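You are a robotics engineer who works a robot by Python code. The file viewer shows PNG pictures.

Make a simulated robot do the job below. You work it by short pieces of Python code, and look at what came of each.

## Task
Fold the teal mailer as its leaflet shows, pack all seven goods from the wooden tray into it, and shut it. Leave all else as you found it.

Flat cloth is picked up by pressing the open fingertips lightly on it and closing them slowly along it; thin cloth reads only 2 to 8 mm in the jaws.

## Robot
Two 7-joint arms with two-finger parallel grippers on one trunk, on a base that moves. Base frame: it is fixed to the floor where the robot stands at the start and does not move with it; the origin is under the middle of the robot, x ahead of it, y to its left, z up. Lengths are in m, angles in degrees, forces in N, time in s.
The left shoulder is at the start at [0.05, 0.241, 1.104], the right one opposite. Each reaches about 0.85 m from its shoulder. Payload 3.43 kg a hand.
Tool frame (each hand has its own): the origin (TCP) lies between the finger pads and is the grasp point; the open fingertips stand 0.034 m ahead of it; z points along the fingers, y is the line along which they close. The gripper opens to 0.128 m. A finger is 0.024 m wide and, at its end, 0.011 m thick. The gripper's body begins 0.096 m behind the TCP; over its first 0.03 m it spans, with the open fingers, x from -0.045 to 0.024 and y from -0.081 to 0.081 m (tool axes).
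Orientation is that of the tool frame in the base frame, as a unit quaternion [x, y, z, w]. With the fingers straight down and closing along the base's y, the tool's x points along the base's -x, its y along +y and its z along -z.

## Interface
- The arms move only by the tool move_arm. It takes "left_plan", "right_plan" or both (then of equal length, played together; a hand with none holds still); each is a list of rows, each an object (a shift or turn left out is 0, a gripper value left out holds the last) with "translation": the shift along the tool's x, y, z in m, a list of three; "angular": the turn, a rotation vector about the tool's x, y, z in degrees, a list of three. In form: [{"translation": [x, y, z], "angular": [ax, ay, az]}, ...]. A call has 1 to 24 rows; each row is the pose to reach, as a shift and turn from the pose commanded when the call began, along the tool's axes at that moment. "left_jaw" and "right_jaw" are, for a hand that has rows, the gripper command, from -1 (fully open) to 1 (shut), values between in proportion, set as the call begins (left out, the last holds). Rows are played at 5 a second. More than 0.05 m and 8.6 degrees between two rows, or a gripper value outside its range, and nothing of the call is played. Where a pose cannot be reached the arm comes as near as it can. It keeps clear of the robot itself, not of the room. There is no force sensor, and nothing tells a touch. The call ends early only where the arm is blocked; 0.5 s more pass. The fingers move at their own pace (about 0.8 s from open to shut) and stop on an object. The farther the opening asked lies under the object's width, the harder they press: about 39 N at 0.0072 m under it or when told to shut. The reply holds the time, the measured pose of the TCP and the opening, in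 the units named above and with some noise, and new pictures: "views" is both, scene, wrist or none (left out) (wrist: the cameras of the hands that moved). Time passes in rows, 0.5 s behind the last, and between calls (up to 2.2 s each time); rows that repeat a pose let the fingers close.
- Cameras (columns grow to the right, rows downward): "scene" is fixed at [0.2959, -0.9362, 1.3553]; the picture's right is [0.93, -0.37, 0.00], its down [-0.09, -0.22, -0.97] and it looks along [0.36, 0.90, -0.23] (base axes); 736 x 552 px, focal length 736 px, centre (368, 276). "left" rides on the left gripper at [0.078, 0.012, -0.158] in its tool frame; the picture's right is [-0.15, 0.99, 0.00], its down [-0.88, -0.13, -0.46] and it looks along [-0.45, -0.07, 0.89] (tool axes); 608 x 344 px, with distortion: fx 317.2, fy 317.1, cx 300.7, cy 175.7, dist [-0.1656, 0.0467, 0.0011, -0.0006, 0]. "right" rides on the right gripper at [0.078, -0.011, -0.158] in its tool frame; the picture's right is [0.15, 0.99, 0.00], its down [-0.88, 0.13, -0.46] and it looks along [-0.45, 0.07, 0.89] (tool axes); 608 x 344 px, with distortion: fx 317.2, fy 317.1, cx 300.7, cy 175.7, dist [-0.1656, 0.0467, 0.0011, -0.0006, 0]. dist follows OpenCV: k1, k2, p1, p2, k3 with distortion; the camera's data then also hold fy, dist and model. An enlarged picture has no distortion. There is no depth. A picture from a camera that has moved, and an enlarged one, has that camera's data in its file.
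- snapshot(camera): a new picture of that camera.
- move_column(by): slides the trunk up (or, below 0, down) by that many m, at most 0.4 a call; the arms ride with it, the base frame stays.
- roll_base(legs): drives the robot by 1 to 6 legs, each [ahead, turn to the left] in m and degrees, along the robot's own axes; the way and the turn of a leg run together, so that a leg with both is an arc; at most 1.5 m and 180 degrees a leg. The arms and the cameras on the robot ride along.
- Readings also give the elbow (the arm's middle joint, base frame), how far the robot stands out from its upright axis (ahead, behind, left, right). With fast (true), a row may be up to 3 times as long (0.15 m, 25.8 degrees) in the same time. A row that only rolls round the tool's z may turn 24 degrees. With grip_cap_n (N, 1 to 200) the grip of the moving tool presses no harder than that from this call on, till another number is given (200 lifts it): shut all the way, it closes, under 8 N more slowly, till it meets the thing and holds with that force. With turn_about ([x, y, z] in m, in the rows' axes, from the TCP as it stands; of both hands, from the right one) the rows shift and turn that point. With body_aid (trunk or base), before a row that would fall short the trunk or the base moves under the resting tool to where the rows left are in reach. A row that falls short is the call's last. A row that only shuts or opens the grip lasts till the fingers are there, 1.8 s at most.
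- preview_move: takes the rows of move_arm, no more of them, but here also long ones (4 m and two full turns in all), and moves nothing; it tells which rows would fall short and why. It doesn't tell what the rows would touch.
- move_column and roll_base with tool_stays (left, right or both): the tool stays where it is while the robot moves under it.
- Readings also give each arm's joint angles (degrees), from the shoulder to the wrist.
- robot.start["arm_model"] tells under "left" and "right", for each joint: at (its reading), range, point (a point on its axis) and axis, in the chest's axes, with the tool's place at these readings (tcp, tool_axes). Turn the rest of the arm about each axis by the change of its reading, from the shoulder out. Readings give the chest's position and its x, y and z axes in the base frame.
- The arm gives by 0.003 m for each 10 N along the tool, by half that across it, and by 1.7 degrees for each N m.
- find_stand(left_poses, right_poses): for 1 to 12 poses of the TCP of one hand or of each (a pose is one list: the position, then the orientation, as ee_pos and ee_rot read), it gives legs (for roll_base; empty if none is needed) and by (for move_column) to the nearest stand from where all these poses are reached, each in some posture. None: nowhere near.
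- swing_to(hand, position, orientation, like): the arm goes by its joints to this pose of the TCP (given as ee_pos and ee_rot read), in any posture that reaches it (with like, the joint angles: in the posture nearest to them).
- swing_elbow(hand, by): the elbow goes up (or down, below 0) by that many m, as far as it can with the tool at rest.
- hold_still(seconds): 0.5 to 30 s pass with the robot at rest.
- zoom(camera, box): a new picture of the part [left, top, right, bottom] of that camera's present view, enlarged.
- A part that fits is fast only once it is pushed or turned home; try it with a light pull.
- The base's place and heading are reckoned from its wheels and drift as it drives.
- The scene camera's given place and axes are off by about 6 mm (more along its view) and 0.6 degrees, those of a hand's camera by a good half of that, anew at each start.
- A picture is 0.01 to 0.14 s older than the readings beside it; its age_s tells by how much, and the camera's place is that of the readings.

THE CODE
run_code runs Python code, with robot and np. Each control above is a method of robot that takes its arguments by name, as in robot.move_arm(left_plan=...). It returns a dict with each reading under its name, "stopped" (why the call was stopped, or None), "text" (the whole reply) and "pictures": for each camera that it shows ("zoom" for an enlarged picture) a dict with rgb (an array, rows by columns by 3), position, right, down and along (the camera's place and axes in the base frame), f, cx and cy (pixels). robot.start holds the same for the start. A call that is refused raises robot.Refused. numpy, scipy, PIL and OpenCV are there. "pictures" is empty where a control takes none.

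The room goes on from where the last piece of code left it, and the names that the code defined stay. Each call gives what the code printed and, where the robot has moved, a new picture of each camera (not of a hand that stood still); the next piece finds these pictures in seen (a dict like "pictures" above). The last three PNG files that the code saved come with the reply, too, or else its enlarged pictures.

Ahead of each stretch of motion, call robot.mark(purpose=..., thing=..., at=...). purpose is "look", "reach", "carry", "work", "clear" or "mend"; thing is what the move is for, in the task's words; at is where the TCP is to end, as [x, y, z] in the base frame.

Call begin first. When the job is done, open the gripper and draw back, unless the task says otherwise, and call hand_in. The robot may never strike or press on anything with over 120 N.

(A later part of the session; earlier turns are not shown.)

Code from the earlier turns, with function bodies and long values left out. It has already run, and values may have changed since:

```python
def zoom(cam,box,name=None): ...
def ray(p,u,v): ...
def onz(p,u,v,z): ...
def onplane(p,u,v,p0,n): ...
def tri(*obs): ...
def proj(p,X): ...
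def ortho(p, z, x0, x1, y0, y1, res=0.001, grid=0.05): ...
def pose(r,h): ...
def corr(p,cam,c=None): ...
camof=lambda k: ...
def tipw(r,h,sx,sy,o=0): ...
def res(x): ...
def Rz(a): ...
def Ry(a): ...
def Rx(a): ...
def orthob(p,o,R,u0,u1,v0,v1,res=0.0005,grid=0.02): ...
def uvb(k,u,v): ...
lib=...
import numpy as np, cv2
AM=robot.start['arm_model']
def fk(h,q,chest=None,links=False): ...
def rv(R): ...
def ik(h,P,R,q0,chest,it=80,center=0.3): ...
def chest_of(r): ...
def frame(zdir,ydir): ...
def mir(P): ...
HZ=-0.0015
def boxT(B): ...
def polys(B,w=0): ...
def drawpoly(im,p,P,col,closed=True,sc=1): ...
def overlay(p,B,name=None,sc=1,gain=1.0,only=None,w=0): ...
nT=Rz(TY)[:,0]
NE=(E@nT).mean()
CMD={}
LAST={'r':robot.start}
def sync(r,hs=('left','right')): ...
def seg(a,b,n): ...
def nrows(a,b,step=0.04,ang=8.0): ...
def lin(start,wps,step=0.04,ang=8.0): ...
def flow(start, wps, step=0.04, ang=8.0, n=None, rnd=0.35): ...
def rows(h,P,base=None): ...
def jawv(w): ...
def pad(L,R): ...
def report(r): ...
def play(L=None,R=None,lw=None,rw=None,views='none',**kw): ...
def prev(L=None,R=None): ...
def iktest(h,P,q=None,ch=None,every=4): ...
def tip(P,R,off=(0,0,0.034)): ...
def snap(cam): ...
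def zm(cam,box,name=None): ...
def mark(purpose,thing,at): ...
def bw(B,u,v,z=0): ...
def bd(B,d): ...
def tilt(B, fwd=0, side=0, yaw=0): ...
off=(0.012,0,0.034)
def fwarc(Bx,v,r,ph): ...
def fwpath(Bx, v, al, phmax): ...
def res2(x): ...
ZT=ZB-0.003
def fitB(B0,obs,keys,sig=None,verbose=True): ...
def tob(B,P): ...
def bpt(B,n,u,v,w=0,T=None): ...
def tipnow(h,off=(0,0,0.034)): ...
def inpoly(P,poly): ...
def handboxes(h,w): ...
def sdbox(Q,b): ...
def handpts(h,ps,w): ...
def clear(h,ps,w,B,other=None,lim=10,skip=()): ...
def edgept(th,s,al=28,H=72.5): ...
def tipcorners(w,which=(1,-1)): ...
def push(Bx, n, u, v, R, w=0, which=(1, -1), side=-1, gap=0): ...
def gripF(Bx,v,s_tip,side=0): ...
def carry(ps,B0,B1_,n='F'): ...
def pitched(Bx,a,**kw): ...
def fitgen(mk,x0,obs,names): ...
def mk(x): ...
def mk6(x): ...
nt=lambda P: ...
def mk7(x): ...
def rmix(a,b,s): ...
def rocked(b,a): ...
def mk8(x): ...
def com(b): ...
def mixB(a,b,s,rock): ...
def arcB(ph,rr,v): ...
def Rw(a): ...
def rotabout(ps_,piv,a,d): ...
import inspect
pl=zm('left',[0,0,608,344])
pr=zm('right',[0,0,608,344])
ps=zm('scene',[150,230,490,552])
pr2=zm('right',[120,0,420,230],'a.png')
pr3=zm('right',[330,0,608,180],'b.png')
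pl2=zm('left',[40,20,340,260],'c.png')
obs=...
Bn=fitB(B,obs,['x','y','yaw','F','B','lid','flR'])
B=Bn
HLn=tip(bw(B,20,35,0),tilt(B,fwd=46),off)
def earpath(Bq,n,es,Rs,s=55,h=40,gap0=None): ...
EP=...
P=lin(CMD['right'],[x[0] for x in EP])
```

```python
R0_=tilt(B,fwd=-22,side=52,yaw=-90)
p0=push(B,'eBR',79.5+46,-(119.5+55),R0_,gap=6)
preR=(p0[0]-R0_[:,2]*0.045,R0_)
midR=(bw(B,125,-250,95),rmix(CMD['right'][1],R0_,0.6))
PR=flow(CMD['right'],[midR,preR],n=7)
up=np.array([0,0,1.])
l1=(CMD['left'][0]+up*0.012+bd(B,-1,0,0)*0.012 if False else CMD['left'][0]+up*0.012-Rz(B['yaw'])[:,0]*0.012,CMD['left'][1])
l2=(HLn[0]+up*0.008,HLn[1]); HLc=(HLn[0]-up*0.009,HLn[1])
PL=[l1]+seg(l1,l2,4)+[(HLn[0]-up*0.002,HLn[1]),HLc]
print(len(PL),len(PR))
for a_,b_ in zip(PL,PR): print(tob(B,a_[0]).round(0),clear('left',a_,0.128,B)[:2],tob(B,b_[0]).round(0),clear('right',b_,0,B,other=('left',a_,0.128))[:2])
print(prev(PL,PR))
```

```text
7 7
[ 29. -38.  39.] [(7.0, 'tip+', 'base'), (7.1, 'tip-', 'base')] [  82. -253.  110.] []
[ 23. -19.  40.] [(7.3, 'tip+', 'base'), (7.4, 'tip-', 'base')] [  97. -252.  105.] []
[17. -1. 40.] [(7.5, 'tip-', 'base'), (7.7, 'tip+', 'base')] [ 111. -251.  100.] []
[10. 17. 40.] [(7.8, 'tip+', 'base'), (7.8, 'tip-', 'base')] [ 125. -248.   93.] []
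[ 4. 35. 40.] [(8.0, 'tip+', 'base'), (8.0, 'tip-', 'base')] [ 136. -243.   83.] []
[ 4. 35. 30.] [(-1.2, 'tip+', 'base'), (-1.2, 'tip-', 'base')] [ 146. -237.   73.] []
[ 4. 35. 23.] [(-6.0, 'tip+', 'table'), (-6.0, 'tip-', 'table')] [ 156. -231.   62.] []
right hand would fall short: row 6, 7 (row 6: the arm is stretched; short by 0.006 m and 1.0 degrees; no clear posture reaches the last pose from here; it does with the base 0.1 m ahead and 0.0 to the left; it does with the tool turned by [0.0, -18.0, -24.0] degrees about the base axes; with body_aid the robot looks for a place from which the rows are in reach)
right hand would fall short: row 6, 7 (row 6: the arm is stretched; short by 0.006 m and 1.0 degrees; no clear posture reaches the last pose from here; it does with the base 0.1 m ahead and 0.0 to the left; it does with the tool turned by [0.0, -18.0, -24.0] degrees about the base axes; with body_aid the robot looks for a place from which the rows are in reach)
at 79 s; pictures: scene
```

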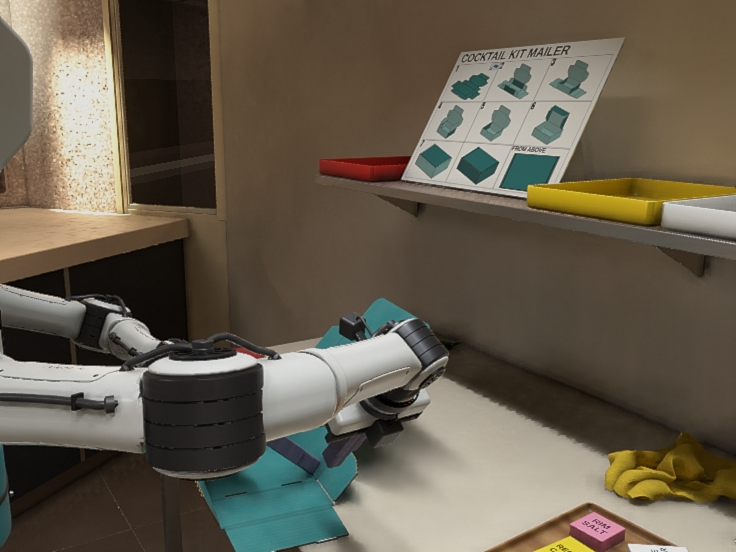

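```python
import io,contextlib
for fw,sd in ((-14,58),(-12,64),(-15,62)):
    R0_=tilt(B,fwd=fw,side=sd,yaw=-90)
    for Bang in (48,60):
        Bq=dict(B,B=Bang)
        p0=push(Bq,'eBR',79.5+46,-(119.5+58),R0_,gap=6)
        preR=(p0[0]-R0_[:,2]*0.03,R0_)
        print(fw,sd,Bang,tob(B,p0[0]).round(0),nt(preR[0]-R0_[:,2]*0.24),clear('right',p0,0,Bq))
    p0=push(B,'eBR',79.5+46,-(119.5+58),R0_,gap=6);preR=(p0[0]-R0_[:,2]*0.03,R0_)
    prev(None,lin(CMD['right'],[preR]))
```

```text
-14 58 48 [ 135. -205.   35.] [ 0.651 -0.412  0.977] [(2.7, 'tip-', 'eBR'), (8.7, 'tip+', 'table'), (9.1, 'fin-', 'eBR')]
-14 58 60 [ 129. -205.   45.] [ 0.646 -0.411  0.987] [(4.9, 'tip-', 'eBR')]
every row is in reach
-12 64 48 [ 134. -207.   32.] [ 0.638 -0.427  0.951] [(3.1, 'tip-', 'eBR'), (8.3, 'tip+', 'table'), (9.3, 'tip-', 'table'), (9.6, 'fin-', 'eBR')]
-12 64 60 [ 128. -207.   42.] [ 0.633 -0.426  0.961] [(5.0, 'tip-', 'eBR')]
every row is in reach
-15 62 48 [ 136. -206.   33.] [ 0.655 -0.422  0.958] [(3.6, 'tip-', 'eBR'), (8.2, 'tip+', 'table'), (9.5, 'tip-', 'table')]
-15 62 60 [ 130. -206.   42.] [ 0.649 -0.421  0.968] [(5.5, 'tip-', 'eBR')]
every row is in reach
at 79 s; pictures: scene
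```

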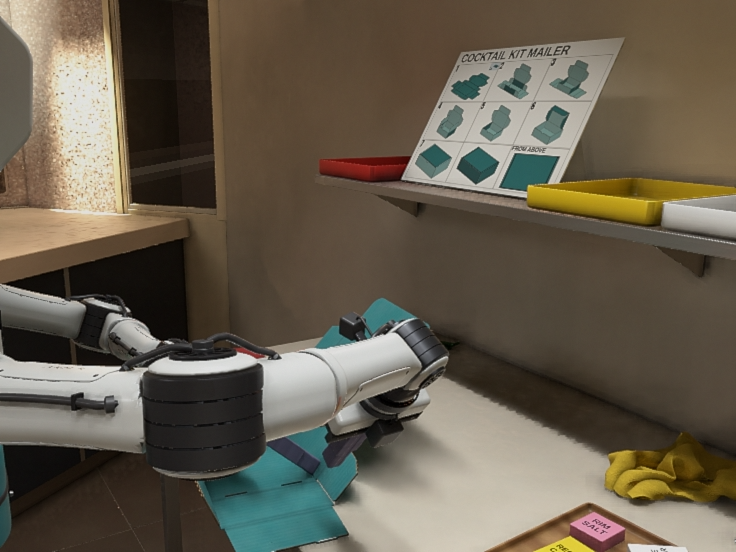

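```python
R0_=tilt(B,fwd=-14,side=58,yaw=-90)
p0=push(B,'eBR',79.5+46,-(119.5+58),R0_,gap=6);preR=(p0[0]-R0_[:,2]*0.03,R0_)
midR=(bw(B,118,-250,88),rmix(CMD['right'][1],R0_,0.65))
PR=flow(CMD['right'],[midR,preR],n=7)
for a_,b_ in zip(PL,PR): print(tob(B,b_[0]).round(0),clear('right',b_,0,B)[:2],clear('right',b_,0,dict(B,B=62))[:2])
mark('mend','teal mailer: left hand off the back wall to hold the floor, right hand behind the back right ear',HLc[0])
r=play(PL,PR,lw=0.128,rw=0)
pl=zm('left',[0,0,608,344]); pr=zm('right',[0,0,608,344]); ps=zm('scene',[150,230,490,552])
overlay(pl,B,'ol.png',1); overlay(pr,B,'or.png',1); overlay(ps,B,'os.png',1)
```

```text
[  80. -253.  108.] [] []
[  93. -252.  101.] [] []
[ 106. -251.   94.] [] []
[ 118. -248.   85.] [] []
[ 127. -242.   74.] [] []
[ 135. -236.   62.] [] []
[ 142. -229.   50.] [(8.9, 'tip-', 'eBR')] []
left pos [0.5166 0.1805 0.8345] err mm [ 1.  -2.3  7.7] deg [ 0.1 -1.1  0.1] w 0.1281 q [66.1, 36.7, -87.1, 122.4, 21.8, -79.3, 79.2]
right pos [ 0.6581 -0.0794  0.8503] err mm [-0.2 -0.3 -3.4] deg [ 0.1 -0.   0.3] w 0.0001 q [79.0, 29.4, -98.6, 28.5, -24.0, 88.6, -98.1]
t 80.8 stopped None chest [0.0384, 0.0032, 1.1037]
at 81 s; pictures: scene, right, left, ol.png, or.png, os.png
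```

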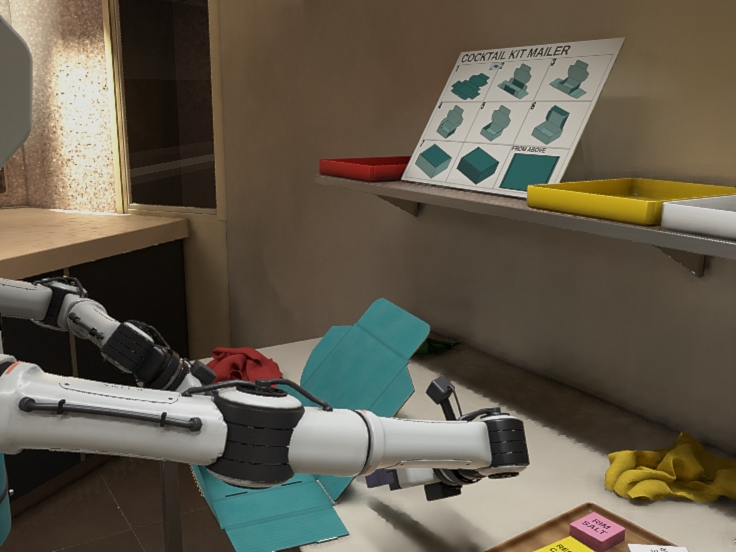

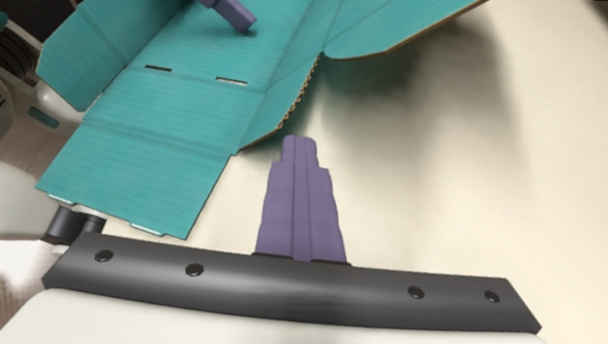

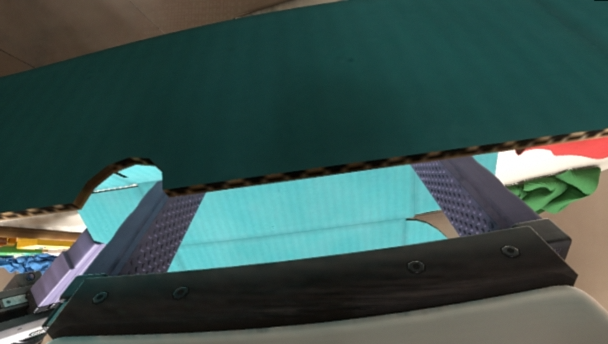

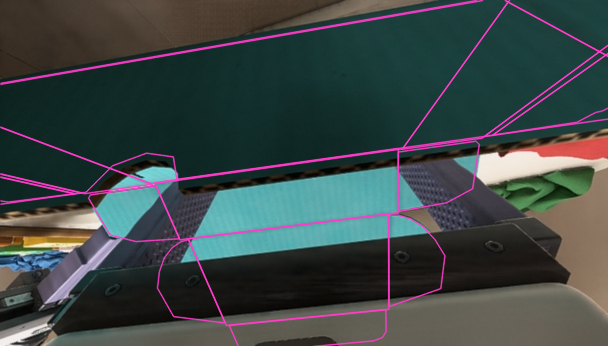

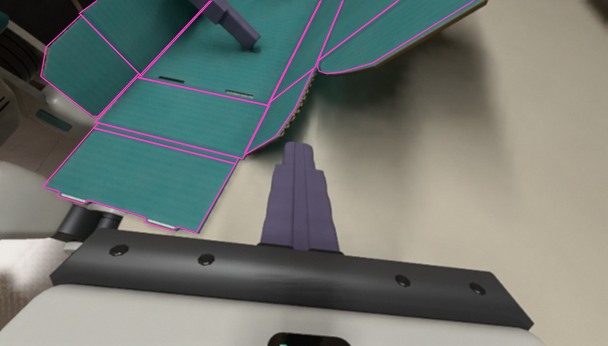

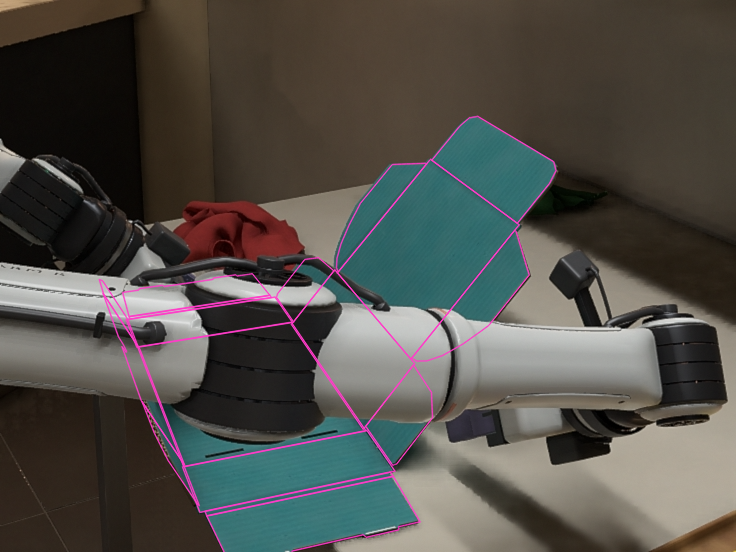

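```python
Bq=dict(B,B=50)
es=[0,20,40,60,80,100,116,132]
Rs=[tilt(B,fwd=f,side=s_,yaw=-90) for f,s_ in ((-14,58),(-12,57),(-9,56),(-5,55),(0,54),(5,53),(9,52),(12,52))]
EP=earpath(Bq,'eBR',es,Rs,s=57,h=42)
PR=[p0]+[x[0] for x in EP[1:]]
PR=PR+[PR[-1]]*3
for (p_,b),e in zip(EP,es): print(e,tob(B,p_[0]).round(0),clear('right',p_,0,b,other=('left',HLn,0.128)))
prev(None,PR)
mark('work','back right ear of the teal mailer: fold it in',PR[-1][0])
r=play(None,PR)
pr=zm('right',[0,0,608,344]); ps=zm('scene',[150,230,490,552])
Bq['eBR']=129
overlay(pr,Bq,'or.png',1); overlay(ps,Bq,'os.png',1)
```

```text
0 [ 127. -204.   37.] [(-2.8, 'tip-', 'eBR'), (6.1, 'tip+', 'eBR'), (7.3, 'fin-', 'eBR')]
20 [ 111. -206.   51.] [(-0.2, 'tip-', 'eBR'), (7.6, 'tip+', 'eBR')]
40 [  93. -201.   65.] [(0.1, 'tip-', 'eBR'), (6.0, 'tip+', 'eBR')]
60 [  77. -187.   77.] [(0.8, 'tip-', 'eBR'), (3.6, 'tip+', 'eBR')]
80 [  65. -167.   85.] [(0.2, 'tip-', 'eBR'), (2.1, 'tip+', 'eBR')]
100 [  59. -144.   88.] [(0.3, 'tip+', 'eBR'), (0.7, 'tip-', 'eBR')]
116 [  59. -127.   86.] [(0.8, 'tip+', 'eBR'), (2.5, 'tip-', 'eBR')]
132 [  63. -112.   81.] [(0.7, 'tip+', 'eBR'), (3.8, 'tip-', 'eBR')]
every row is in reach
left pos [0.5167 0.1806 0.8345] err mm [ 1.1 -2.2  7.7] deg [ 0.1 -1.1  0.1] w 0.1281 q [66.9, 36.7, -87.9, 122.4, 22.0, -79.1, 79.8]
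right pos [0.5773 0.0357 0.8835] err mm [-0.2 -1.2 -0.8] deg [ 0.1 -0.1  0.3] w 0.0001 q [103.1, 45.9, -122.1, 102.6, -50.8, 16.5, -50.1]
t 83.0 stopped None chest [0.0384, 0.0032, 1.1033]
at 83 s; pictures: scene, right, or.png, os.png
```

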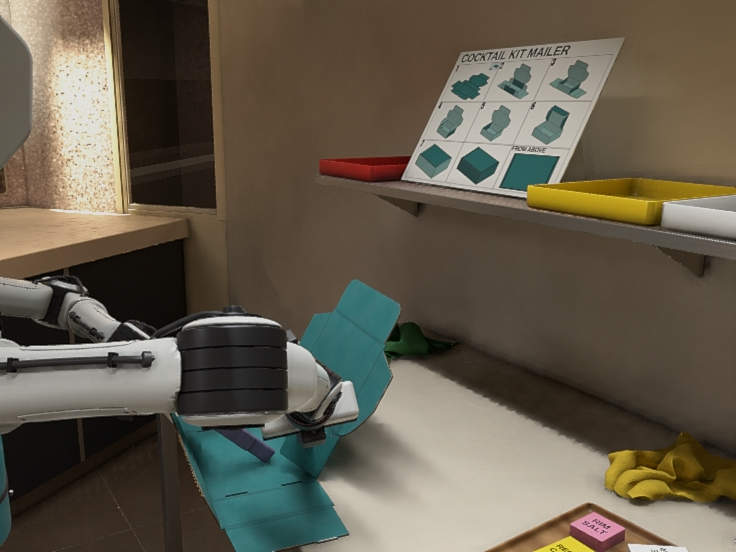

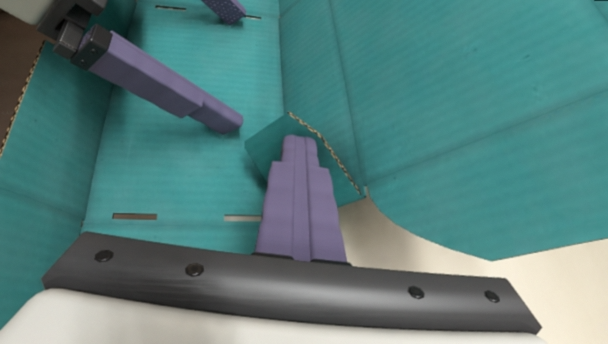

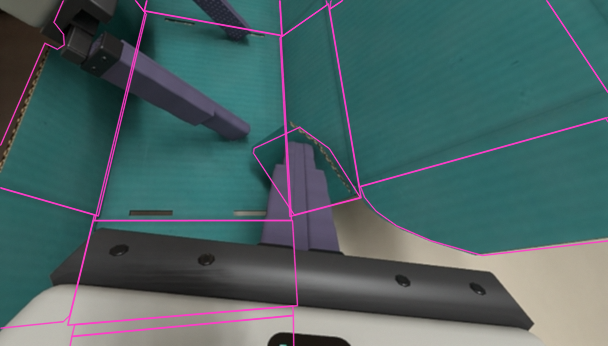

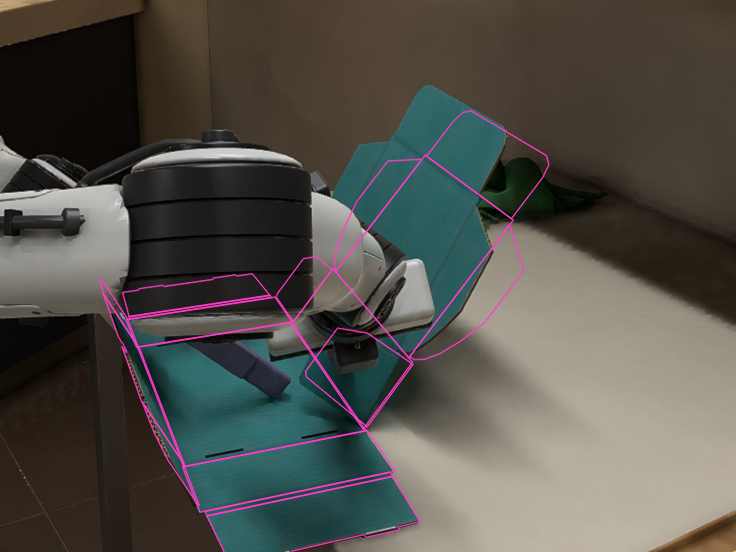

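```python
ob=[(ps,736/340/(736/340),'tuck',(371,-88),(503,126)),(ps,1,'flR',(276,-174),(493,256)),(pr,1,'flR',(221,-174),(500,262)),(pr,1,'eBR',(134,-193.5),(292,121)),(pr,1,'eBR',(86.5,-193.5),(247,149)),(pr,1,'eBR',(150.5,-119.5),(360,196))]
Bq=fitB(Bq,ob,['B','lid','eBR'])
overlay(pr,Bq,'or.png',1); overlay(ps,Bq,'os.png',1)
B=dict(Bq,eBR=65)
es=[0,20,40,60,80,100,116,132]
Rs=[tilt(B,fwd=f,side=s_,yaw=-90) for f,s_ in ((26,52),(25,52),(23,52),(20,52),(16,52),(12,52),(8,52),(5,52))]
EP=earpath(dict(B,F=66),'eFR',es,Rs,s=57,h=42)
for (p_,b),e in zip(EP,es): print(e,tob(B,p_[0]).round(0),clear('right',p_,0,b,other=('left',HLn,0.128)))
p0=push(dict(B,F=62),'eFR',-(79.5+42),-(119.5+57),Rs[0],gap=6)
w1=(bw(B,30,-175,105),tilt(B,fwd=14,side=52,yaw=-90))
w2=(bw(B,-60,-232,95),tilt(B,fwd=21,side=52,yaw=-90))
w3=(p0[0]-Rs[0][:,2]*0.035,Rs[0])
PR=flow(CMD['right'],[w1,w2,w3,p0],step=0.042)
print(len(PR))
for p_ in PR: print(tob(B,p_[0]).round(0),clear('right',p_,0,B,other=('left',HLn,0.128)))
PR2=PR+[x[0] for x in EP[1:]]
prev(None,PR2);iktest('right',PR2,every=2)
```

```text
{'B': 54.5, 'lid': 6.8, 'eBR': 129.8} res mm [0.5, 1.9, 1.8, -1.4, -16.3, -6.1, -0.2, 4.0, 2.8, -0.1, -2.5, -0.4]
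0 [-125. -200.   49.] [(-0.0, 'tip+', 'eFR'), (9.8, 'tip-', 'eFR')]
20 [-106. -202.   58.] [(0.3, 'tip+', 'eFR'), (8.3, 'tip-', 'eFR')]
40 [ -86. -196.   66.] [(0.7, 'tip+', 'eFR'), (5.5, 'tip-', 'eFR')]
60 [ -68. -183.   74.] [(1.2, 'tip+', 'eFR'), (3.0, 'tip-', 'eFR')]
80 [ -56. -164.   79.] [(0.5, 'tip-', 'eFR'), (0.6, 'tip+', 'eFR')]
100 [ -50. -147.   81.] [(1.5, 'tip-', 'eFR'), (3.8, 'tip+', 'eFR')]
116 [ -50. -131.   80.] [(0.8, 'tip-', 'eFR'), (5.4, 'tip+', 'eFR')]
132 [ -54. -116.   78.] [(0.6, 'tip-', 'eFR'), (7.1, 'tip+', 'eFR')]
8
[  47. -143.   93.] [(-0.6, 'tip+', 'eBR'), (0.5, 'fin+', 'eBR'), (5.5, 'tip-', 'eBR'), (6.3, 'fin-', 'eBR')]
[  27. -173.  102.] [(5.5, 'tip+', 'eBR')]
[  -2. -196.  101.] []
[ -34. -215.   98.] []
[ -68. -228.   91.] []
[-103. -228.   80.] []
[-137. -224.   66.] []
[-133. -200.   44.] [(7.3, 'tip+', 'eFR')]
right hand would fall short: row 6, 7, 8, 9 (row 6: joint 4 at its end (1 is at the shoulder); short by 0.02 m and 1.0 degrees; another posture of the arm reaches the last pose; with body_aid the robot looks for a place from which the rows are in reach)
0 [ 102.   54. -118.  109.  -64.   20.  -40.] e 0.0000 a 0.0 margin 29 elbow [ 0.37 -0.42  1.14]
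2 [  91.   72. -103.  124.  -86.   26.  -26.] e 0.0000 a 0.0 margin 20 elbow [ 0.3  -0.48  1.1 ]
4 [  75.   86.  -94.  140. -109.   24.  -11.] e 0.0000 a 0.0 margin 4 elbow [ 0.23 -0.52  1.09]
5 [  69.   89.  -94.  144. -124.   20.   -2.] e 0.0116 a 1.6 margin 0 elbow [ 0.22 -0.52  1.09]
6 [  59.   89.  -96.  144. -148.   14.   14.] e 0.0314 a 4.2 margin 0 elbow [ 0.21 -0.52  1.09]
7 [  30.   80.  -70.  144. -164.   24.   25.] e 0.0239 a 2.8 margin 0 elbow [ 0.24 -0.51  1.04]
8 [  48.   81.  -79.  144. -150.   25.   19.] e 0.0121 a 1.4 margin 0 elbow [ 0.25 -0.51  1.06]
10 [  51.   74.  -70.  139. -124.   32.    1.] e 0.0000 a 0.0 margin 5 elbow [ 0.27 -0.5   1.04]
12 [  57.   64.  -69.  129. -104.   38.  -13.] e 0.0000 a 0.0 margin 15 elbow [ 0.31 -0.46  1.03]
14 [ 58.  57. -69. 123. -95.  43. -20.] e 0.0000 a 0.0 margin 21 elbow [ 0.34 -0.44  1.01]
at 83 s; pictures: scene, or.png, os.png
```

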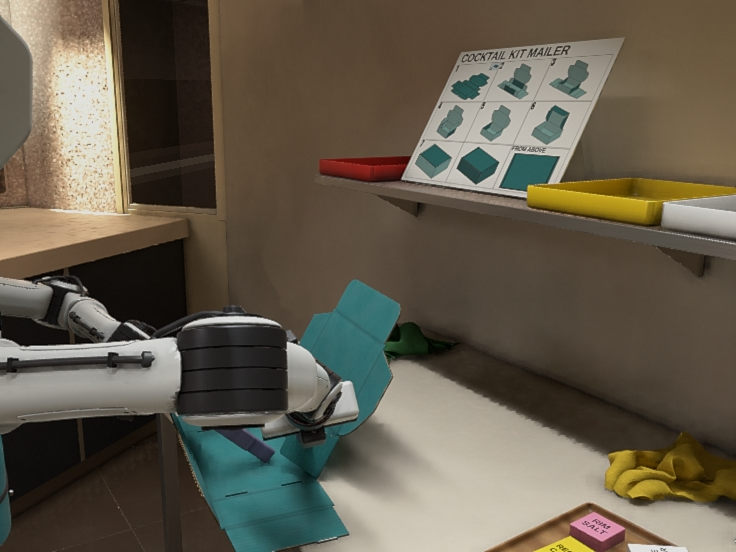

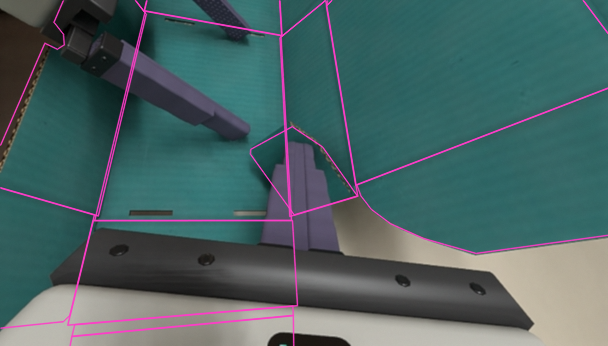

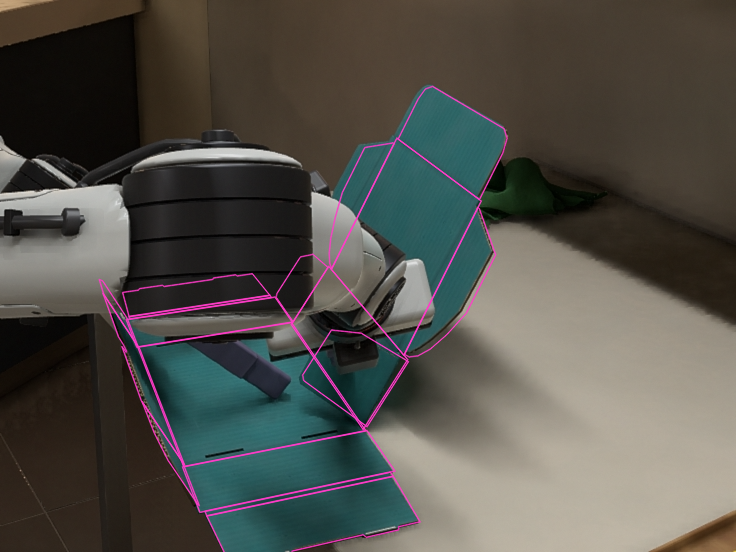

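```python
es=[0,20,40,60,80,100,116,132]
Rs=[tilt(B,fwd=f,side=s_,yaw=-90) for f,s_ in ((11,74),(11,73),(10,71),(8,69),(6,67),(3,65),(0,64),(-3,63))]
EP=earpath(dict(B,F=66),'eFR',es,Rs,s=57,h=42)
for (p_,b),e in zip(EP,es): print(e,tob(B,p_[0]).round(0),clear('right',p_,0,b,other=('left',HLn,0.128)))
p0=push(dict(B,F=62),'eFR',-(79.5+44),-(119.5+57),Rs[0],gap=6)
w1=(bw(B,35,-170,100),tilt(B,fwd=11,side=57,yaw=-90))
w2=(bw(B,-55,-235,80),tilt(B,fwd=11,side=67,yaw=-90))
w3=(p0[0]-Rs[0][:,2]*0.04,Rs[0])
PR=flow(CMD['right'],[w1,w2,w3,p0],step=0.042)
print(len(PR))
for p_ in PR: print(tob(B,p_[0]).round(0),clear('right',p_,0,B,other=('left',HLn,0.128)))
PR2=PR+[x[0] for x in EP[1:]]
prev(None,PR2);iktest('right',PR2,every=2)
```

```text
0 [-117. -208.   39.] [(0.1, 'tip+', 'eFR'), (9.8, 'tip-', 'eFR')]
20 [ -98. -209.   48.] [(1.1, 'tip+', 'eFR'), (8.6, 'tip-', 'eFR')]
40 [ -78. -203.   58.] [(1.1, 'tip+', 'eFR'), (6.7, 'tip-', 'eFR')]
60 [ -61. -188.   66.] [(1.0, 'tip+', 'eFR'), (3.9, 'tip-', 'eFR')]
80 [ -50. -167.   72.] [(0.5, 'tip+', 'eFR'), (1.3, 'tip-', 'eFR')]
100 [ -46. -148.   74.] [(0.2, 'tip-', 'eFR'), (2.5, 'tip+', 'eFR')]
116 [ -46. -132.   74.] [(-0.1, 'tip-', 'eFR'), (4.3, 'tip+', 'eFR')]
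132 [ -51. -118.   72.] [(0.5, 'tip-', 'eFR'), (6.0, 'tip+', 'eFR')]
7
[  46. -148.   93.] [(-3.0, 'tip+', 'eBR'), (3.3, 'fin+', 'eBR'), (4.1, 'tip-', 'eBR'), (7.6, 'fin-', 'eBR')]
[  20. -180.   96.] []
[ -13. -205.   89.] []
[ -48. -227.   81.] []
[ -85. -239.   67.] []
[-123. -242.   50.] []
[-126. -208.   36.] [(7.3, 'tip+', 'eFR')]
every row is in reach
0 [  95.   57. -111.  108.  -57.   23.  -50.] e 0.0000 a 0.0 margin 36 elbow [ 0.36 -0.43  1.11]
2 [ 73.  75. -91. 119. -49.  25. -67.] e 0.0000 a 0.0 margin 25 elbow [ 0.28 -0.49  1.07]
4 [  47.   87.  -80.  127.  -15.   23. -110.] e 0.0000 a 0.0 margin 17 elbow [ 0.22 -0.52  1.08]
6 [  29.   82.  -73.  129.    4.   18. -138.] e 0.0000 a 0.0 margin 15 elbow [ 0.23 -0.52  1.05]
8 [  42.   79.  -74.  125.  -24.   19. -102.] e 0.0000 a 0.0 margin 19 elbow [ 0.25 -0.51  1.05]
10 [ 57.  71. -80. 120. -48.  24. -71.] e 0.0000 a 0.0 margin 24 elbow [ 0.29 -0.48  1.04]
12 [ 62.  62. -80. 115. -57.  31. -60.] e 0.0000 a 0.0 margin 29 elbow [ 0.33 -0.46  1.03]
13 [ 62.  59. -79. 113. -59.  34. -57.] e 0.0000 a 0.0 margin 31 elbow [ 0.34 -0.44  1.02]
at 83 s; pictures: scene
```

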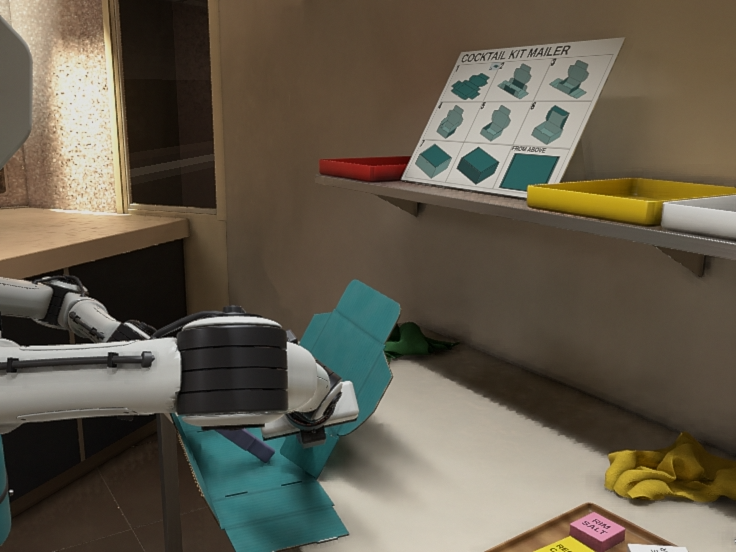

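```python
p0=push(dict(B,F=62),'eFR',-(79.5+44),-(119.5+57),Rs[0],gap=9)
w3=(p0[0]-Rs[0][:,2]*0.042,Rs[0])
PR=flow(CMD['right'],[w1,w2,w3,p0],step=0.034)
PR2=PR+[EP[0][0]]+[x[0] for x in EP[1:]]+[EP[-1][0]]*3
print(len(PR2))
mark('work','front right ear of the teal mailer: fold it in',PR2[-1][0])
r=play(None,PR2)
pr=zm('right',[0,0,608,344]); ps=zm('scene',[150,230,490,552])
Bq=dict(B,eFR=129)
overlay(pr,Bq,'or.png',1); overlay(ps,Bq,'os.png',1)
```

```text
20
left pos [0.5166 0.1805 0.8345] err mm [ 1.  -2.3  7.7] deg [ 0.1 -1.1  0.1] w 0.1281 q [67.0, 36.7, -87.8, 122.5, 22.2, -79.2, 79.7]
right pos [0.4637 0.028  0.8724] err mm [-0.  -1.3 -2.7] deg [ 0.1 -0.1  0.1] w 0.0001 q [99.4, 54.2, -125.9, 113.5, -9.0, 21.2, -97.3]
t 87.3 stopped None chest [0.0392, 0.0025, 1.1029]
at 87 s; pictures: scene, right, or.png, os.png
```

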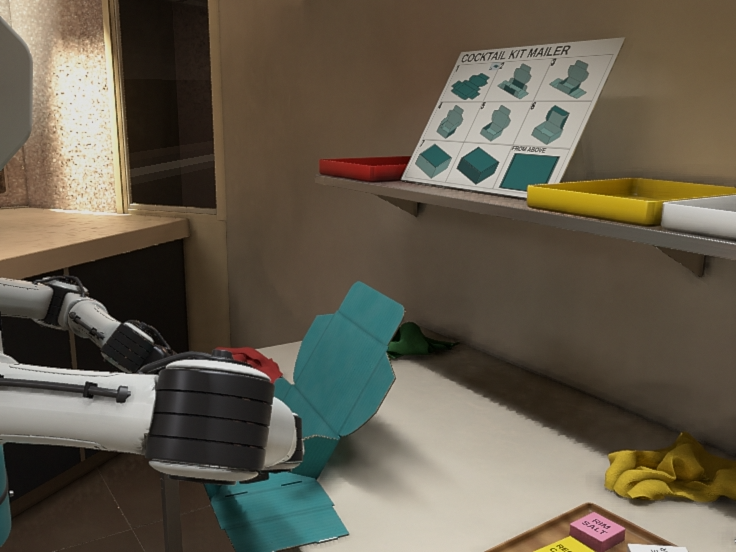

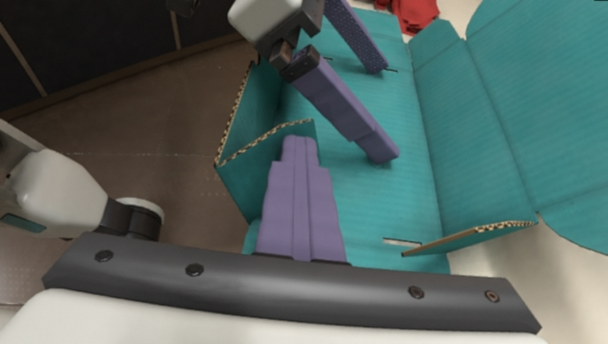

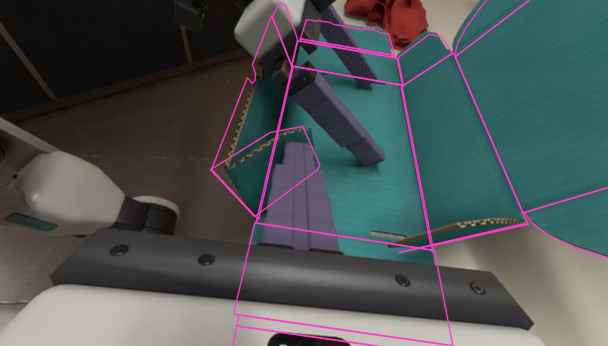

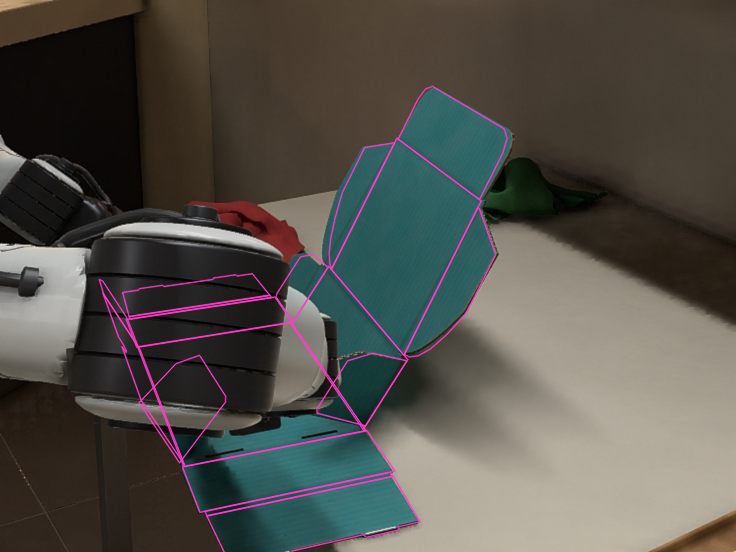

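```python
B=dict(B,F=70,eFR=72,eBR=72)
phis=[0,12,26,41,56,70,83,95,106]
us=[-52,-50,-45,-38,-30,-24,-20,-20,-20]
Rs=[tilt(B,fwd=f,side=s_,yaw=-90) for f,s_ in ((12,90),(12,90),(11,90),(9,90),(7,88),(4,84),(2,79),(0,74),(0,70))]
SW=[]
for ph,u_,R_ in zip(phis,us,Rs):
    b=dict(B,oR=ph); p_=push(b,'oR',u_,-(123.5+58),R_); SW.append(p_)
    print(ph,tob(B,p_[0]).round(0),clear('right',p_,0,b,other=('left',HLn,0.128)))
Rh=Rs[0]
g0=push(B,'oR',-52,-(123.5+58),Rh,gap=7)
uu=Rz(B['yaw'])[:,0]
w1=(bw(B,-58,-185,66),tilt(B,fwd=3,side=72,yaw=-90))
w2=(bw(B,-108,-215,28),tilt(B,fwd=10,side=85,yaw=-90))
w3=(g0[0]-uu*0.055-up*0.004,Rh)
PR=flow(CMD['right'],[w1,w2,w3,g0],step=0.03)
for p_ in PR: print(tob(B,p_[0]).round(0),clear('right',p_,0,B,other=('left',HLn,0.128)))
PR2=PR+SW[1:]+[SW[-1]]*3
print(len(PR2)); prev(None,PR2);iktest('right',PR2,every=2)
```

```text
0 [ -59. -214.  -15.] [(0.0, 'fin+', 'iR'), (0.0, 'fin-', 'iR'), (0.0, 'tip+', 'iR'), (0.0, 'tip+', 'oR'), (0.0, 'tip+', 'sR'), (0.0, 'tip-', 'iR'), (0.0, 'tip-', 'oR'), (0.0, 'tip-', 'sR')]
12 [ -57. -215.   -3.] [(0.2, 'tip-', 'oR'), (0.8, 'tip+', 'oR'), (2.9, 'tip+', 'sR'), (2.9, 'tip-', 'sR'), (4.3, 'tip+', 'iR'), (4.3, 'tip-', 'iR'), (6.3, 'fin-', 'iR'), (7.1, 'fin+', 'iR')]
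26 [ -51. -214.   12.] [(0.3, 'tip-', 'oR'), (1.0, 'tip+', 'oR'), (4.7, 'tip+', 'sR'), (4.7, 'tip-', 'sR'), (7.7, 'tip+', 'iR'), (7.7, 'tip-', 'iR')]
41 [ -43. -208.   28.] [(-14.4, 'body', 'table'), (1.4, 'tip-', 'oR'), (1.6, 'tip+', 'oR'), (4.7, 'tip+', 'sR'), (4.7, 'tip-', 'sR'), (9.3, 'tip+', 'iR'), (9.3, 'tip-', 'iR')]
56 [ -34. -197.   42.] [(0.1, 'tip-', 'oR'), (1.1, 'tip+', 'oR'), (3.8, 'body', 'table'), (3.8, 'tip+', 'sR'), (3.8, 'tip-', 'sR'), (9.4, 'tip+', 'iR'), (9.4, 'tip-', 'iR')]
70 [ -26. -183.   54.] [(0.3, 'tip-', 'oR'), (1.3, 'tip+', 'oR'), (2.7, 'tip+', 'sR'), (2.7, 'tip-', 'sR'), (4.9, 'tip-', 'eFR'), (6.0, 'tip+', 'eFR'), (9.0, 'tip+', 'iR'), (9.0, 'tip-', 'iR')]
83 [ -21. -169.   62.] [(-6.9, 'tip-', 'eFR'), (-0.2, 'tip+', 'eFR'), (0.5, 'tip-', 'oR'), (0.9, 'tip+', 'oR'), (2.0, 'tip+', 'sR'), (2.0, 'tip-', 'sR'), (8.6, 'tip+', 'iR'), (8.6, 'tip-', 'iR')]
95 [ -20. -154.   66.] [(-6.9, 'tip-', 'eFR'), (0.4, 'tip+', 'oR'), (0.4, 'tip-', 'oR'), (1.5, 'tip+', 'sR'), (1.5, 'tip-', 'sR'), (1.7, 'tip+', 'eFR'), (6.5, 'fin-', 'eFR'), (8.2, 'tip+', 'iR')]
106 [ -20. -141.   66.] [(-6.4, 'fin-', 'eFR'), (-2.6, 'tip-', 'eFR'), (0.2, 'tip+', 'oR'), (0.2, 'tip-', 'oR'), (1.4, 'tip+', 'sR'), (1.4, 'tip-', 'sR'), (3.0, 'tip+', 'eFR'), (3.5, 'fin+', 'eFR')]
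[ -54. -146.   69.] [(-6.8, 'tip+', 'eFR'), (-6.8, 'tip-', 'eFR'), (-0.1, 'fin+', 'eFR'), (3.5, 'fin-', 'eFR')]
[ -58. -175.   66.] [(1.4, 'tip+', 'eFR'), (3.7, 'tip-', 'eFR')]
[ -74. -195.   54.] []
[ -95. -207.   38.] []
[-109. -214.   14.] []
[-112. -214.  -15.] []
[ -88. -214.  -24.] [(9.1, 'fin+', 'iR'), (9.1, 'tip+', 'iR'), (9.1, 'tip+', 'oR'), (9.1, 'tip+', 'sR'), (9.1, 'tip-', 'oR')]
[ -59. -214.  -22.] [(7.0, 'fin+', 'iR'), (7.0, 'fin-', 'iR'), (7.0, 'tip+', 'iR'), (7.0, 'tip+', 'oR'), (7.0, 'tip+', 'sR'), (7.0, 'tip-', 'iR'), (7.0, 'tip-', 'oR'), (7.0, 'tip-', 'sR')]
19
every row is in reach
0 [  87.   64. -114.  116.  -19.   23.  -94.] e 0.0000 a 0.0 margin 28 elbow [ 0.34 -0.46  1.09]
2 [  51.   75.  -85.  118.   -9.   27. -117.] e 0.0000 a 0.0 margin 26 elbow [ 0.27 -0.5   1.04]
4 [  12.   73.  -60.  114.    8.   35. -146.] e 0.0000 a 0.0 margin 26 elbow [ 0.22 -0.5   1.  ]
6 [  -0.   60.  -43.  102.   -7.   42. -136.] e 0.0000 a 0.0 margin 36 elbow [ 0.2  -0.48  0.94]
8 [  -1.   57.  -34.  101.  -17.   43. -123.] e 0.0000 a 0.0 margin 43 elbow [ 0.2  -0.47  0.92]
10 [   3.   56.  -31.  102.  -25.   45. -112.] e 0.0000 a 0.0 margin 42 elbow [ 0.21 -0.46  0.92]
12 [ 16.  57. -38. 103. -36.  44. -96.] e 0.0000 a 0.0 margin 41 elbow [ 0.25 -0.46  0.93]
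14 [ 33.  57. -49. 105. -50.  43. -76.] e 0.0000 a 0.0 margin 39 elbow [ 0.29 -0.45  0.96]
16 [ 38.  56. -53. 107. -57.  41. -68.] e 0.0000 a 0.0 margin 37 elbow [ 0.3  -0.45  0.97]
18 [ 38.  56. -53. 107. -57.  42. -67.] e 0.0000 a 0.0 margin 37 elbow [ 0.3  -0.44  0.96]
at 87 s; pictures: scene
```

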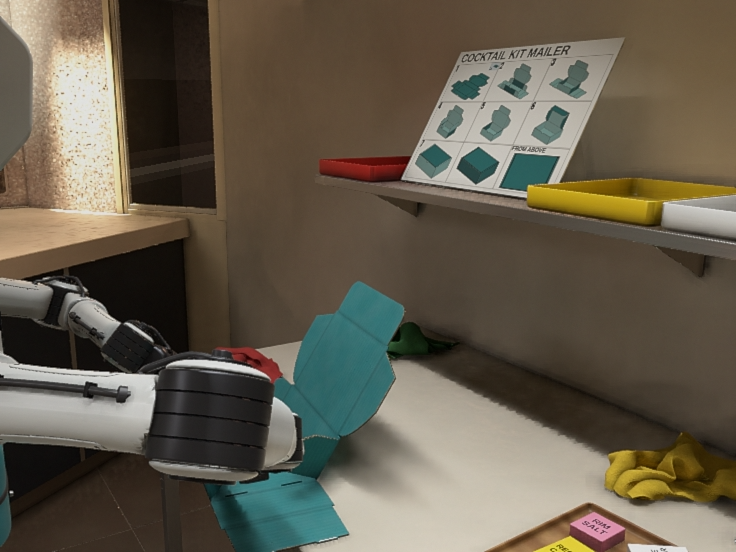

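```python
us=[-52,-52,-52,-52,-50,-42,-32,-24,-20]
Rs=[tilt(B,fwd=f,side=s_,yaw=-90) for f,s_ in ((12,90),(12,90),(12,90),(12,88),(11,85),(8,81),(4,77),(1,73),(0,70))]
SW=[push(dict(B,oR=ph),'oR',u_,-(123.5+58),R_) for ph,u_,R_ in zip(phis,us,Rs)]
def edgegap(h,p_,w):
    P=np.vstack(list(handpts(h,p_,w).values()));dn=np.maximum(NE-P@nT,0);dz=np.maximum(P[:,2]-ZT,0)
    return round(float(np.hypot(dn,dz).min()*1e3),1)
PR2=PR+SW[1:]+[SW[-1]]*3
print([edgegap('right',p_,0) for p_ in PR2])
assert min(edgegap('right',p_,0) for p_ in PR2)>6
prev(None,PR2)
mark('work','right side wall of the teal mailer: fold it up',PR2[-1][0])
r=play(None,PR2)
pr=zm('right',[0,0,608,344]); ps=zm('scene',[150,230,490,552]); pl=zm('left',[0,0,608,344])
Bq=dict(B,oR=103,eFR=125,eBR=118)
overlay(pr,Bq,'or.png',1); overlay(ps,Bq,'os.png',1); overlay(pl,Bq,'ol.png',1)
```

```text
[51.9, 54.2, 39.8, 43.6, 61.3, 65.6, 42.9, 14.5, 14.8, 14.5, 13.7, 13.4, 27.9, 38.4, 47.9, 46.3, 46.3, 46.3, 46.3]
every row is in reach
left pos [0.5165 0.1802 0.8345] err mm [ 0.9 -2.6  7.7] deg [ 0.1 -1.1  0.1] w 0.1281 q [66.7, 36.7, -88.0, 122.3, 21.8, -79.0, 79.8]
right pos [0.4957 0.0034 0.8703] err mm [ 0.9 -2.8  0.6] deg [ 0.2 -0.   0.1] w 0.0001 q [87.6, 59.1, -116.8, 106.8, -1.6, 27.9, -110.8]
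t 91.2 stopped None chest [0.0397, 0.0031, 1.1069]
at 91 s; pictures: scene, right, or.png, os.png, ol.png
```

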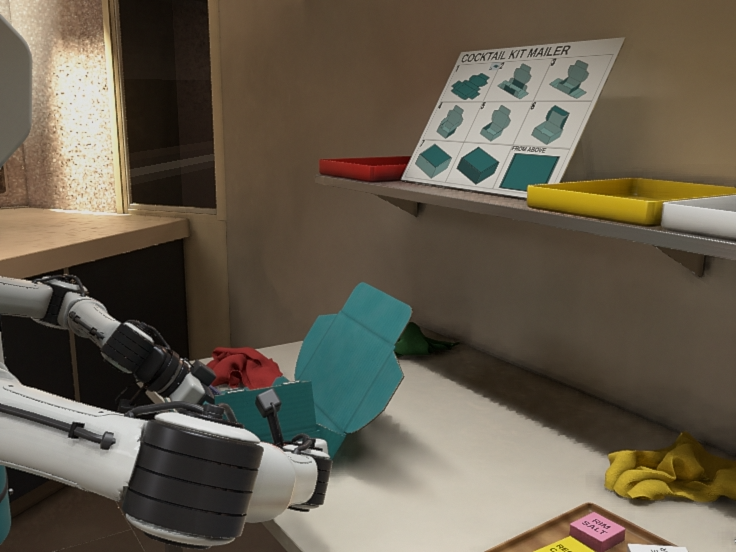

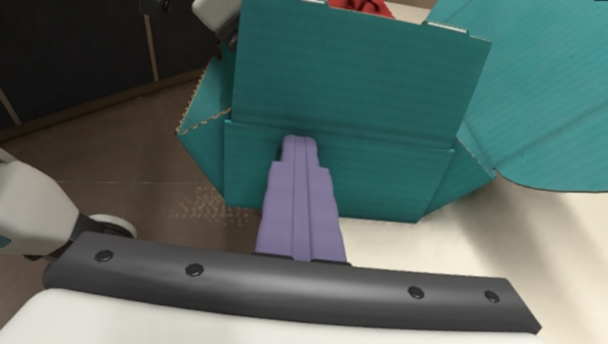

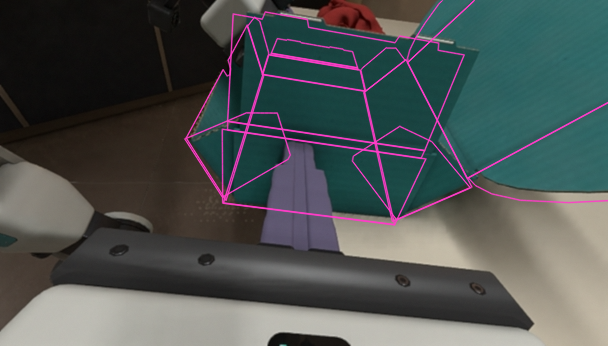

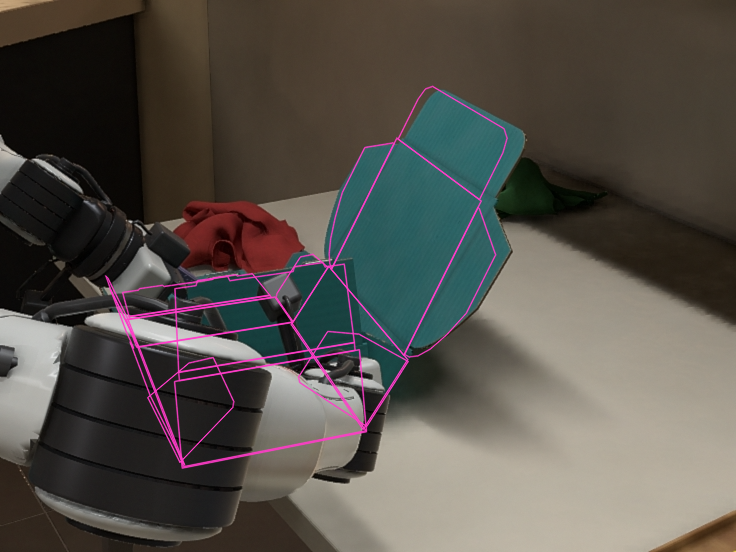

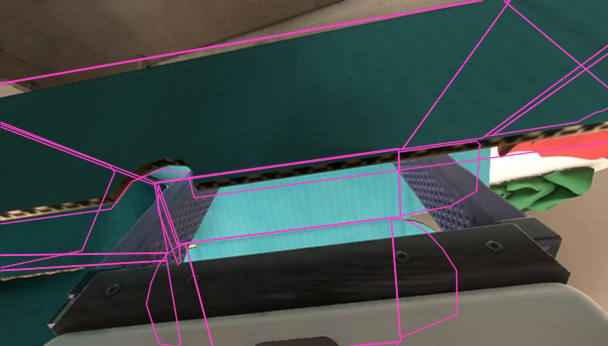

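```python
pr2=zm('right',[150,0,560,232],'a.png')
print(chest_of(r), HZ, LAST.keys() if hasattr(LAST,'keys') else type(LAST))
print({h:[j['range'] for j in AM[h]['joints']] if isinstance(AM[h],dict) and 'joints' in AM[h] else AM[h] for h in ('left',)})
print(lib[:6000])
```

```text
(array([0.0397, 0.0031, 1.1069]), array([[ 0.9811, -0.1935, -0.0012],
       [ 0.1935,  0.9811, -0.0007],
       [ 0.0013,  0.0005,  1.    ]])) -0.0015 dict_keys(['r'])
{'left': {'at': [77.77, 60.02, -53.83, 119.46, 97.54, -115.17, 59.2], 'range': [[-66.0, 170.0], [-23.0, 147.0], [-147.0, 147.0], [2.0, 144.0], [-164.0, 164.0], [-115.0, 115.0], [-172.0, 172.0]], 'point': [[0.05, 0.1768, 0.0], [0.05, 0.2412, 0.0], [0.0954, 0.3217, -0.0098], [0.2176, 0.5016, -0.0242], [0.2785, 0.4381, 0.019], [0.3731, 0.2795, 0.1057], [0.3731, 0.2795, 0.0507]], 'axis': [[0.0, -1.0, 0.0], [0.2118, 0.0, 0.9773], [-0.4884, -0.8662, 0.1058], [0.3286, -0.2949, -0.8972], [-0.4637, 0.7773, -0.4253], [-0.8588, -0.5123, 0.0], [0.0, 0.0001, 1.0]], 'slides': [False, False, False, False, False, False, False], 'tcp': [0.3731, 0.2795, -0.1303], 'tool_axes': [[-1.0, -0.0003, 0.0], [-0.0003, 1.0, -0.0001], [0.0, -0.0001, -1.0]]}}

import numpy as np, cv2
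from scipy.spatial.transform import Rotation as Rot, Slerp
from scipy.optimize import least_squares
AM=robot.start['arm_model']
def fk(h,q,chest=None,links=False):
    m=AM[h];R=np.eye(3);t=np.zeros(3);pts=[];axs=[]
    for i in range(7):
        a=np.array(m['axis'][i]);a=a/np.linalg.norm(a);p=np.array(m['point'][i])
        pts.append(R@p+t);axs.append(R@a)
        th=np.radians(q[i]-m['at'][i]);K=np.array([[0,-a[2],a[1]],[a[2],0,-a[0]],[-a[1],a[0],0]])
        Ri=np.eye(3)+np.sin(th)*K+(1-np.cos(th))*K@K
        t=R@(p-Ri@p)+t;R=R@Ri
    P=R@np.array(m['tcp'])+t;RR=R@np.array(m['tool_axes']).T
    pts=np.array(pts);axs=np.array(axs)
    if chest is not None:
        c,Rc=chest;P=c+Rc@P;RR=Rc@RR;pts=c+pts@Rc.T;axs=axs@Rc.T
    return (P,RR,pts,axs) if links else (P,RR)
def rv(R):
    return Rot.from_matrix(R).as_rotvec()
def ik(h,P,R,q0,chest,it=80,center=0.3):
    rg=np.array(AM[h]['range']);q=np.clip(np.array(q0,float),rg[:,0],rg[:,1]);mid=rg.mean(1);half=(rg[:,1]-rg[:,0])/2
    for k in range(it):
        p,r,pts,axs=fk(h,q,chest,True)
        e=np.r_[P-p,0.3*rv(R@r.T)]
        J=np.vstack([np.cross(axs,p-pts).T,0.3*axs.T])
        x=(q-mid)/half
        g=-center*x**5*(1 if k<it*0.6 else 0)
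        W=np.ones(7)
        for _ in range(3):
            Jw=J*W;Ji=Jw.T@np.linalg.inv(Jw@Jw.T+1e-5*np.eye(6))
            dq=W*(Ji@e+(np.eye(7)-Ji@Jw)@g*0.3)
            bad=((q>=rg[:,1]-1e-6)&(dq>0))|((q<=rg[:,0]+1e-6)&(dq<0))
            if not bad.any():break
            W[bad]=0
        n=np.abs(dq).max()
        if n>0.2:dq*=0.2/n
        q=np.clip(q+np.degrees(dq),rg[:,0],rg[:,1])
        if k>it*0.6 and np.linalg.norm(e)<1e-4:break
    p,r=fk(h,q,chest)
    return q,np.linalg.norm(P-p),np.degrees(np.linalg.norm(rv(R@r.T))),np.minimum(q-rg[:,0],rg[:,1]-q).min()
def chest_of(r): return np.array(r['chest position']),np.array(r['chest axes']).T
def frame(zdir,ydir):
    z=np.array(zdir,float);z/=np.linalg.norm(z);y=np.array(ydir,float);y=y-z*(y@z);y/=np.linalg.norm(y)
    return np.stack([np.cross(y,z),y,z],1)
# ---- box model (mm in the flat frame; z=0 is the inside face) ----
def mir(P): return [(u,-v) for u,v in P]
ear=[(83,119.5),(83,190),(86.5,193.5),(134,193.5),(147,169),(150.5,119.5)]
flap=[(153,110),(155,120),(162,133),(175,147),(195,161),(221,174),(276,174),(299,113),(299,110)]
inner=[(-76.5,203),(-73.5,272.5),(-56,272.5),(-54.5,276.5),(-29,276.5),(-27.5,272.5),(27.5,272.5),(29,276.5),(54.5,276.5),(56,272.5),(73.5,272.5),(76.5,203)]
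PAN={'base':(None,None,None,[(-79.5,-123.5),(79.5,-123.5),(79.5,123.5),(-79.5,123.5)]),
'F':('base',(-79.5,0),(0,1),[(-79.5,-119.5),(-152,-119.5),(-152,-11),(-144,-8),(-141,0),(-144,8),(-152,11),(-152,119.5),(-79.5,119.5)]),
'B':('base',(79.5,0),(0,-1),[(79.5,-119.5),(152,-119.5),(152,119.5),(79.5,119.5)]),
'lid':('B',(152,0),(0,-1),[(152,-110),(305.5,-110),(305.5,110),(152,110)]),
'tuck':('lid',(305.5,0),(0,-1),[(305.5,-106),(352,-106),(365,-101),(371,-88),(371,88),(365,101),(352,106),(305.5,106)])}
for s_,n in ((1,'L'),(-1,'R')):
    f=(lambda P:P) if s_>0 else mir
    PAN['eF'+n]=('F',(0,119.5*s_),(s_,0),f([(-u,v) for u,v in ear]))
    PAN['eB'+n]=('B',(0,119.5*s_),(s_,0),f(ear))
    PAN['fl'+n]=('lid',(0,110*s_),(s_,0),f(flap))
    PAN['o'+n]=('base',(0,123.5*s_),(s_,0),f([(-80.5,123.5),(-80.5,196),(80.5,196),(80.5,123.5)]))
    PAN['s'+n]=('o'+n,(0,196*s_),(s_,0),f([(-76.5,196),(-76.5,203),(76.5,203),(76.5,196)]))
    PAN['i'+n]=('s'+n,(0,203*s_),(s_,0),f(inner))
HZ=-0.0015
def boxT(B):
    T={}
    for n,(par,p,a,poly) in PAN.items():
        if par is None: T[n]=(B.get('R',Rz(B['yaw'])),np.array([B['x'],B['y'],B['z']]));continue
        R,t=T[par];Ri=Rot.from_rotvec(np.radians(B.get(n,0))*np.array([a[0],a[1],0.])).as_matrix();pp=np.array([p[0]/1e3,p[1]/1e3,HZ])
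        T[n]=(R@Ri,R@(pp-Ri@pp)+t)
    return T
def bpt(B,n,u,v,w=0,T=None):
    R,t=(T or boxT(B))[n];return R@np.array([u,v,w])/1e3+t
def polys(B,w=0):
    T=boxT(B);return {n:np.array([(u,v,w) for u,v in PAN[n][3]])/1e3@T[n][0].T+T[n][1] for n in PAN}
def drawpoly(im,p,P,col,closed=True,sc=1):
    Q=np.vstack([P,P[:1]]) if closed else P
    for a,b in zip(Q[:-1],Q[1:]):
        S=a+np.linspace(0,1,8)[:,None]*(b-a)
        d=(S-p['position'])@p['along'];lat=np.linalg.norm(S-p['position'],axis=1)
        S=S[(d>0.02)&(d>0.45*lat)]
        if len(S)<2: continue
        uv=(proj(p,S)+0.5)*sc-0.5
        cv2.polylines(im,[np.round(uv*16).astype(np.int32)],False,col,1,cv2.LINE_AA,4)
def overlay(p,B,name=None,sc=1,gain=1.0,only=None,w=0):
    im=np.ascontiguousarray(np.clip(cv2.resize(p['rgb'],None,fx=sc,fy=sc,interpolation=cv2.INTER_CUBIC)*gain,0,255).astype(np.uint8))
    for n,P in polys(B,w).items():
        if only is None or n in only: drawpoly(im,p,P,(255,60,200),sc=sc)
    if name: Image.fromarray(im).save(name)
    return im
at 91 s; pictures: a.png
```

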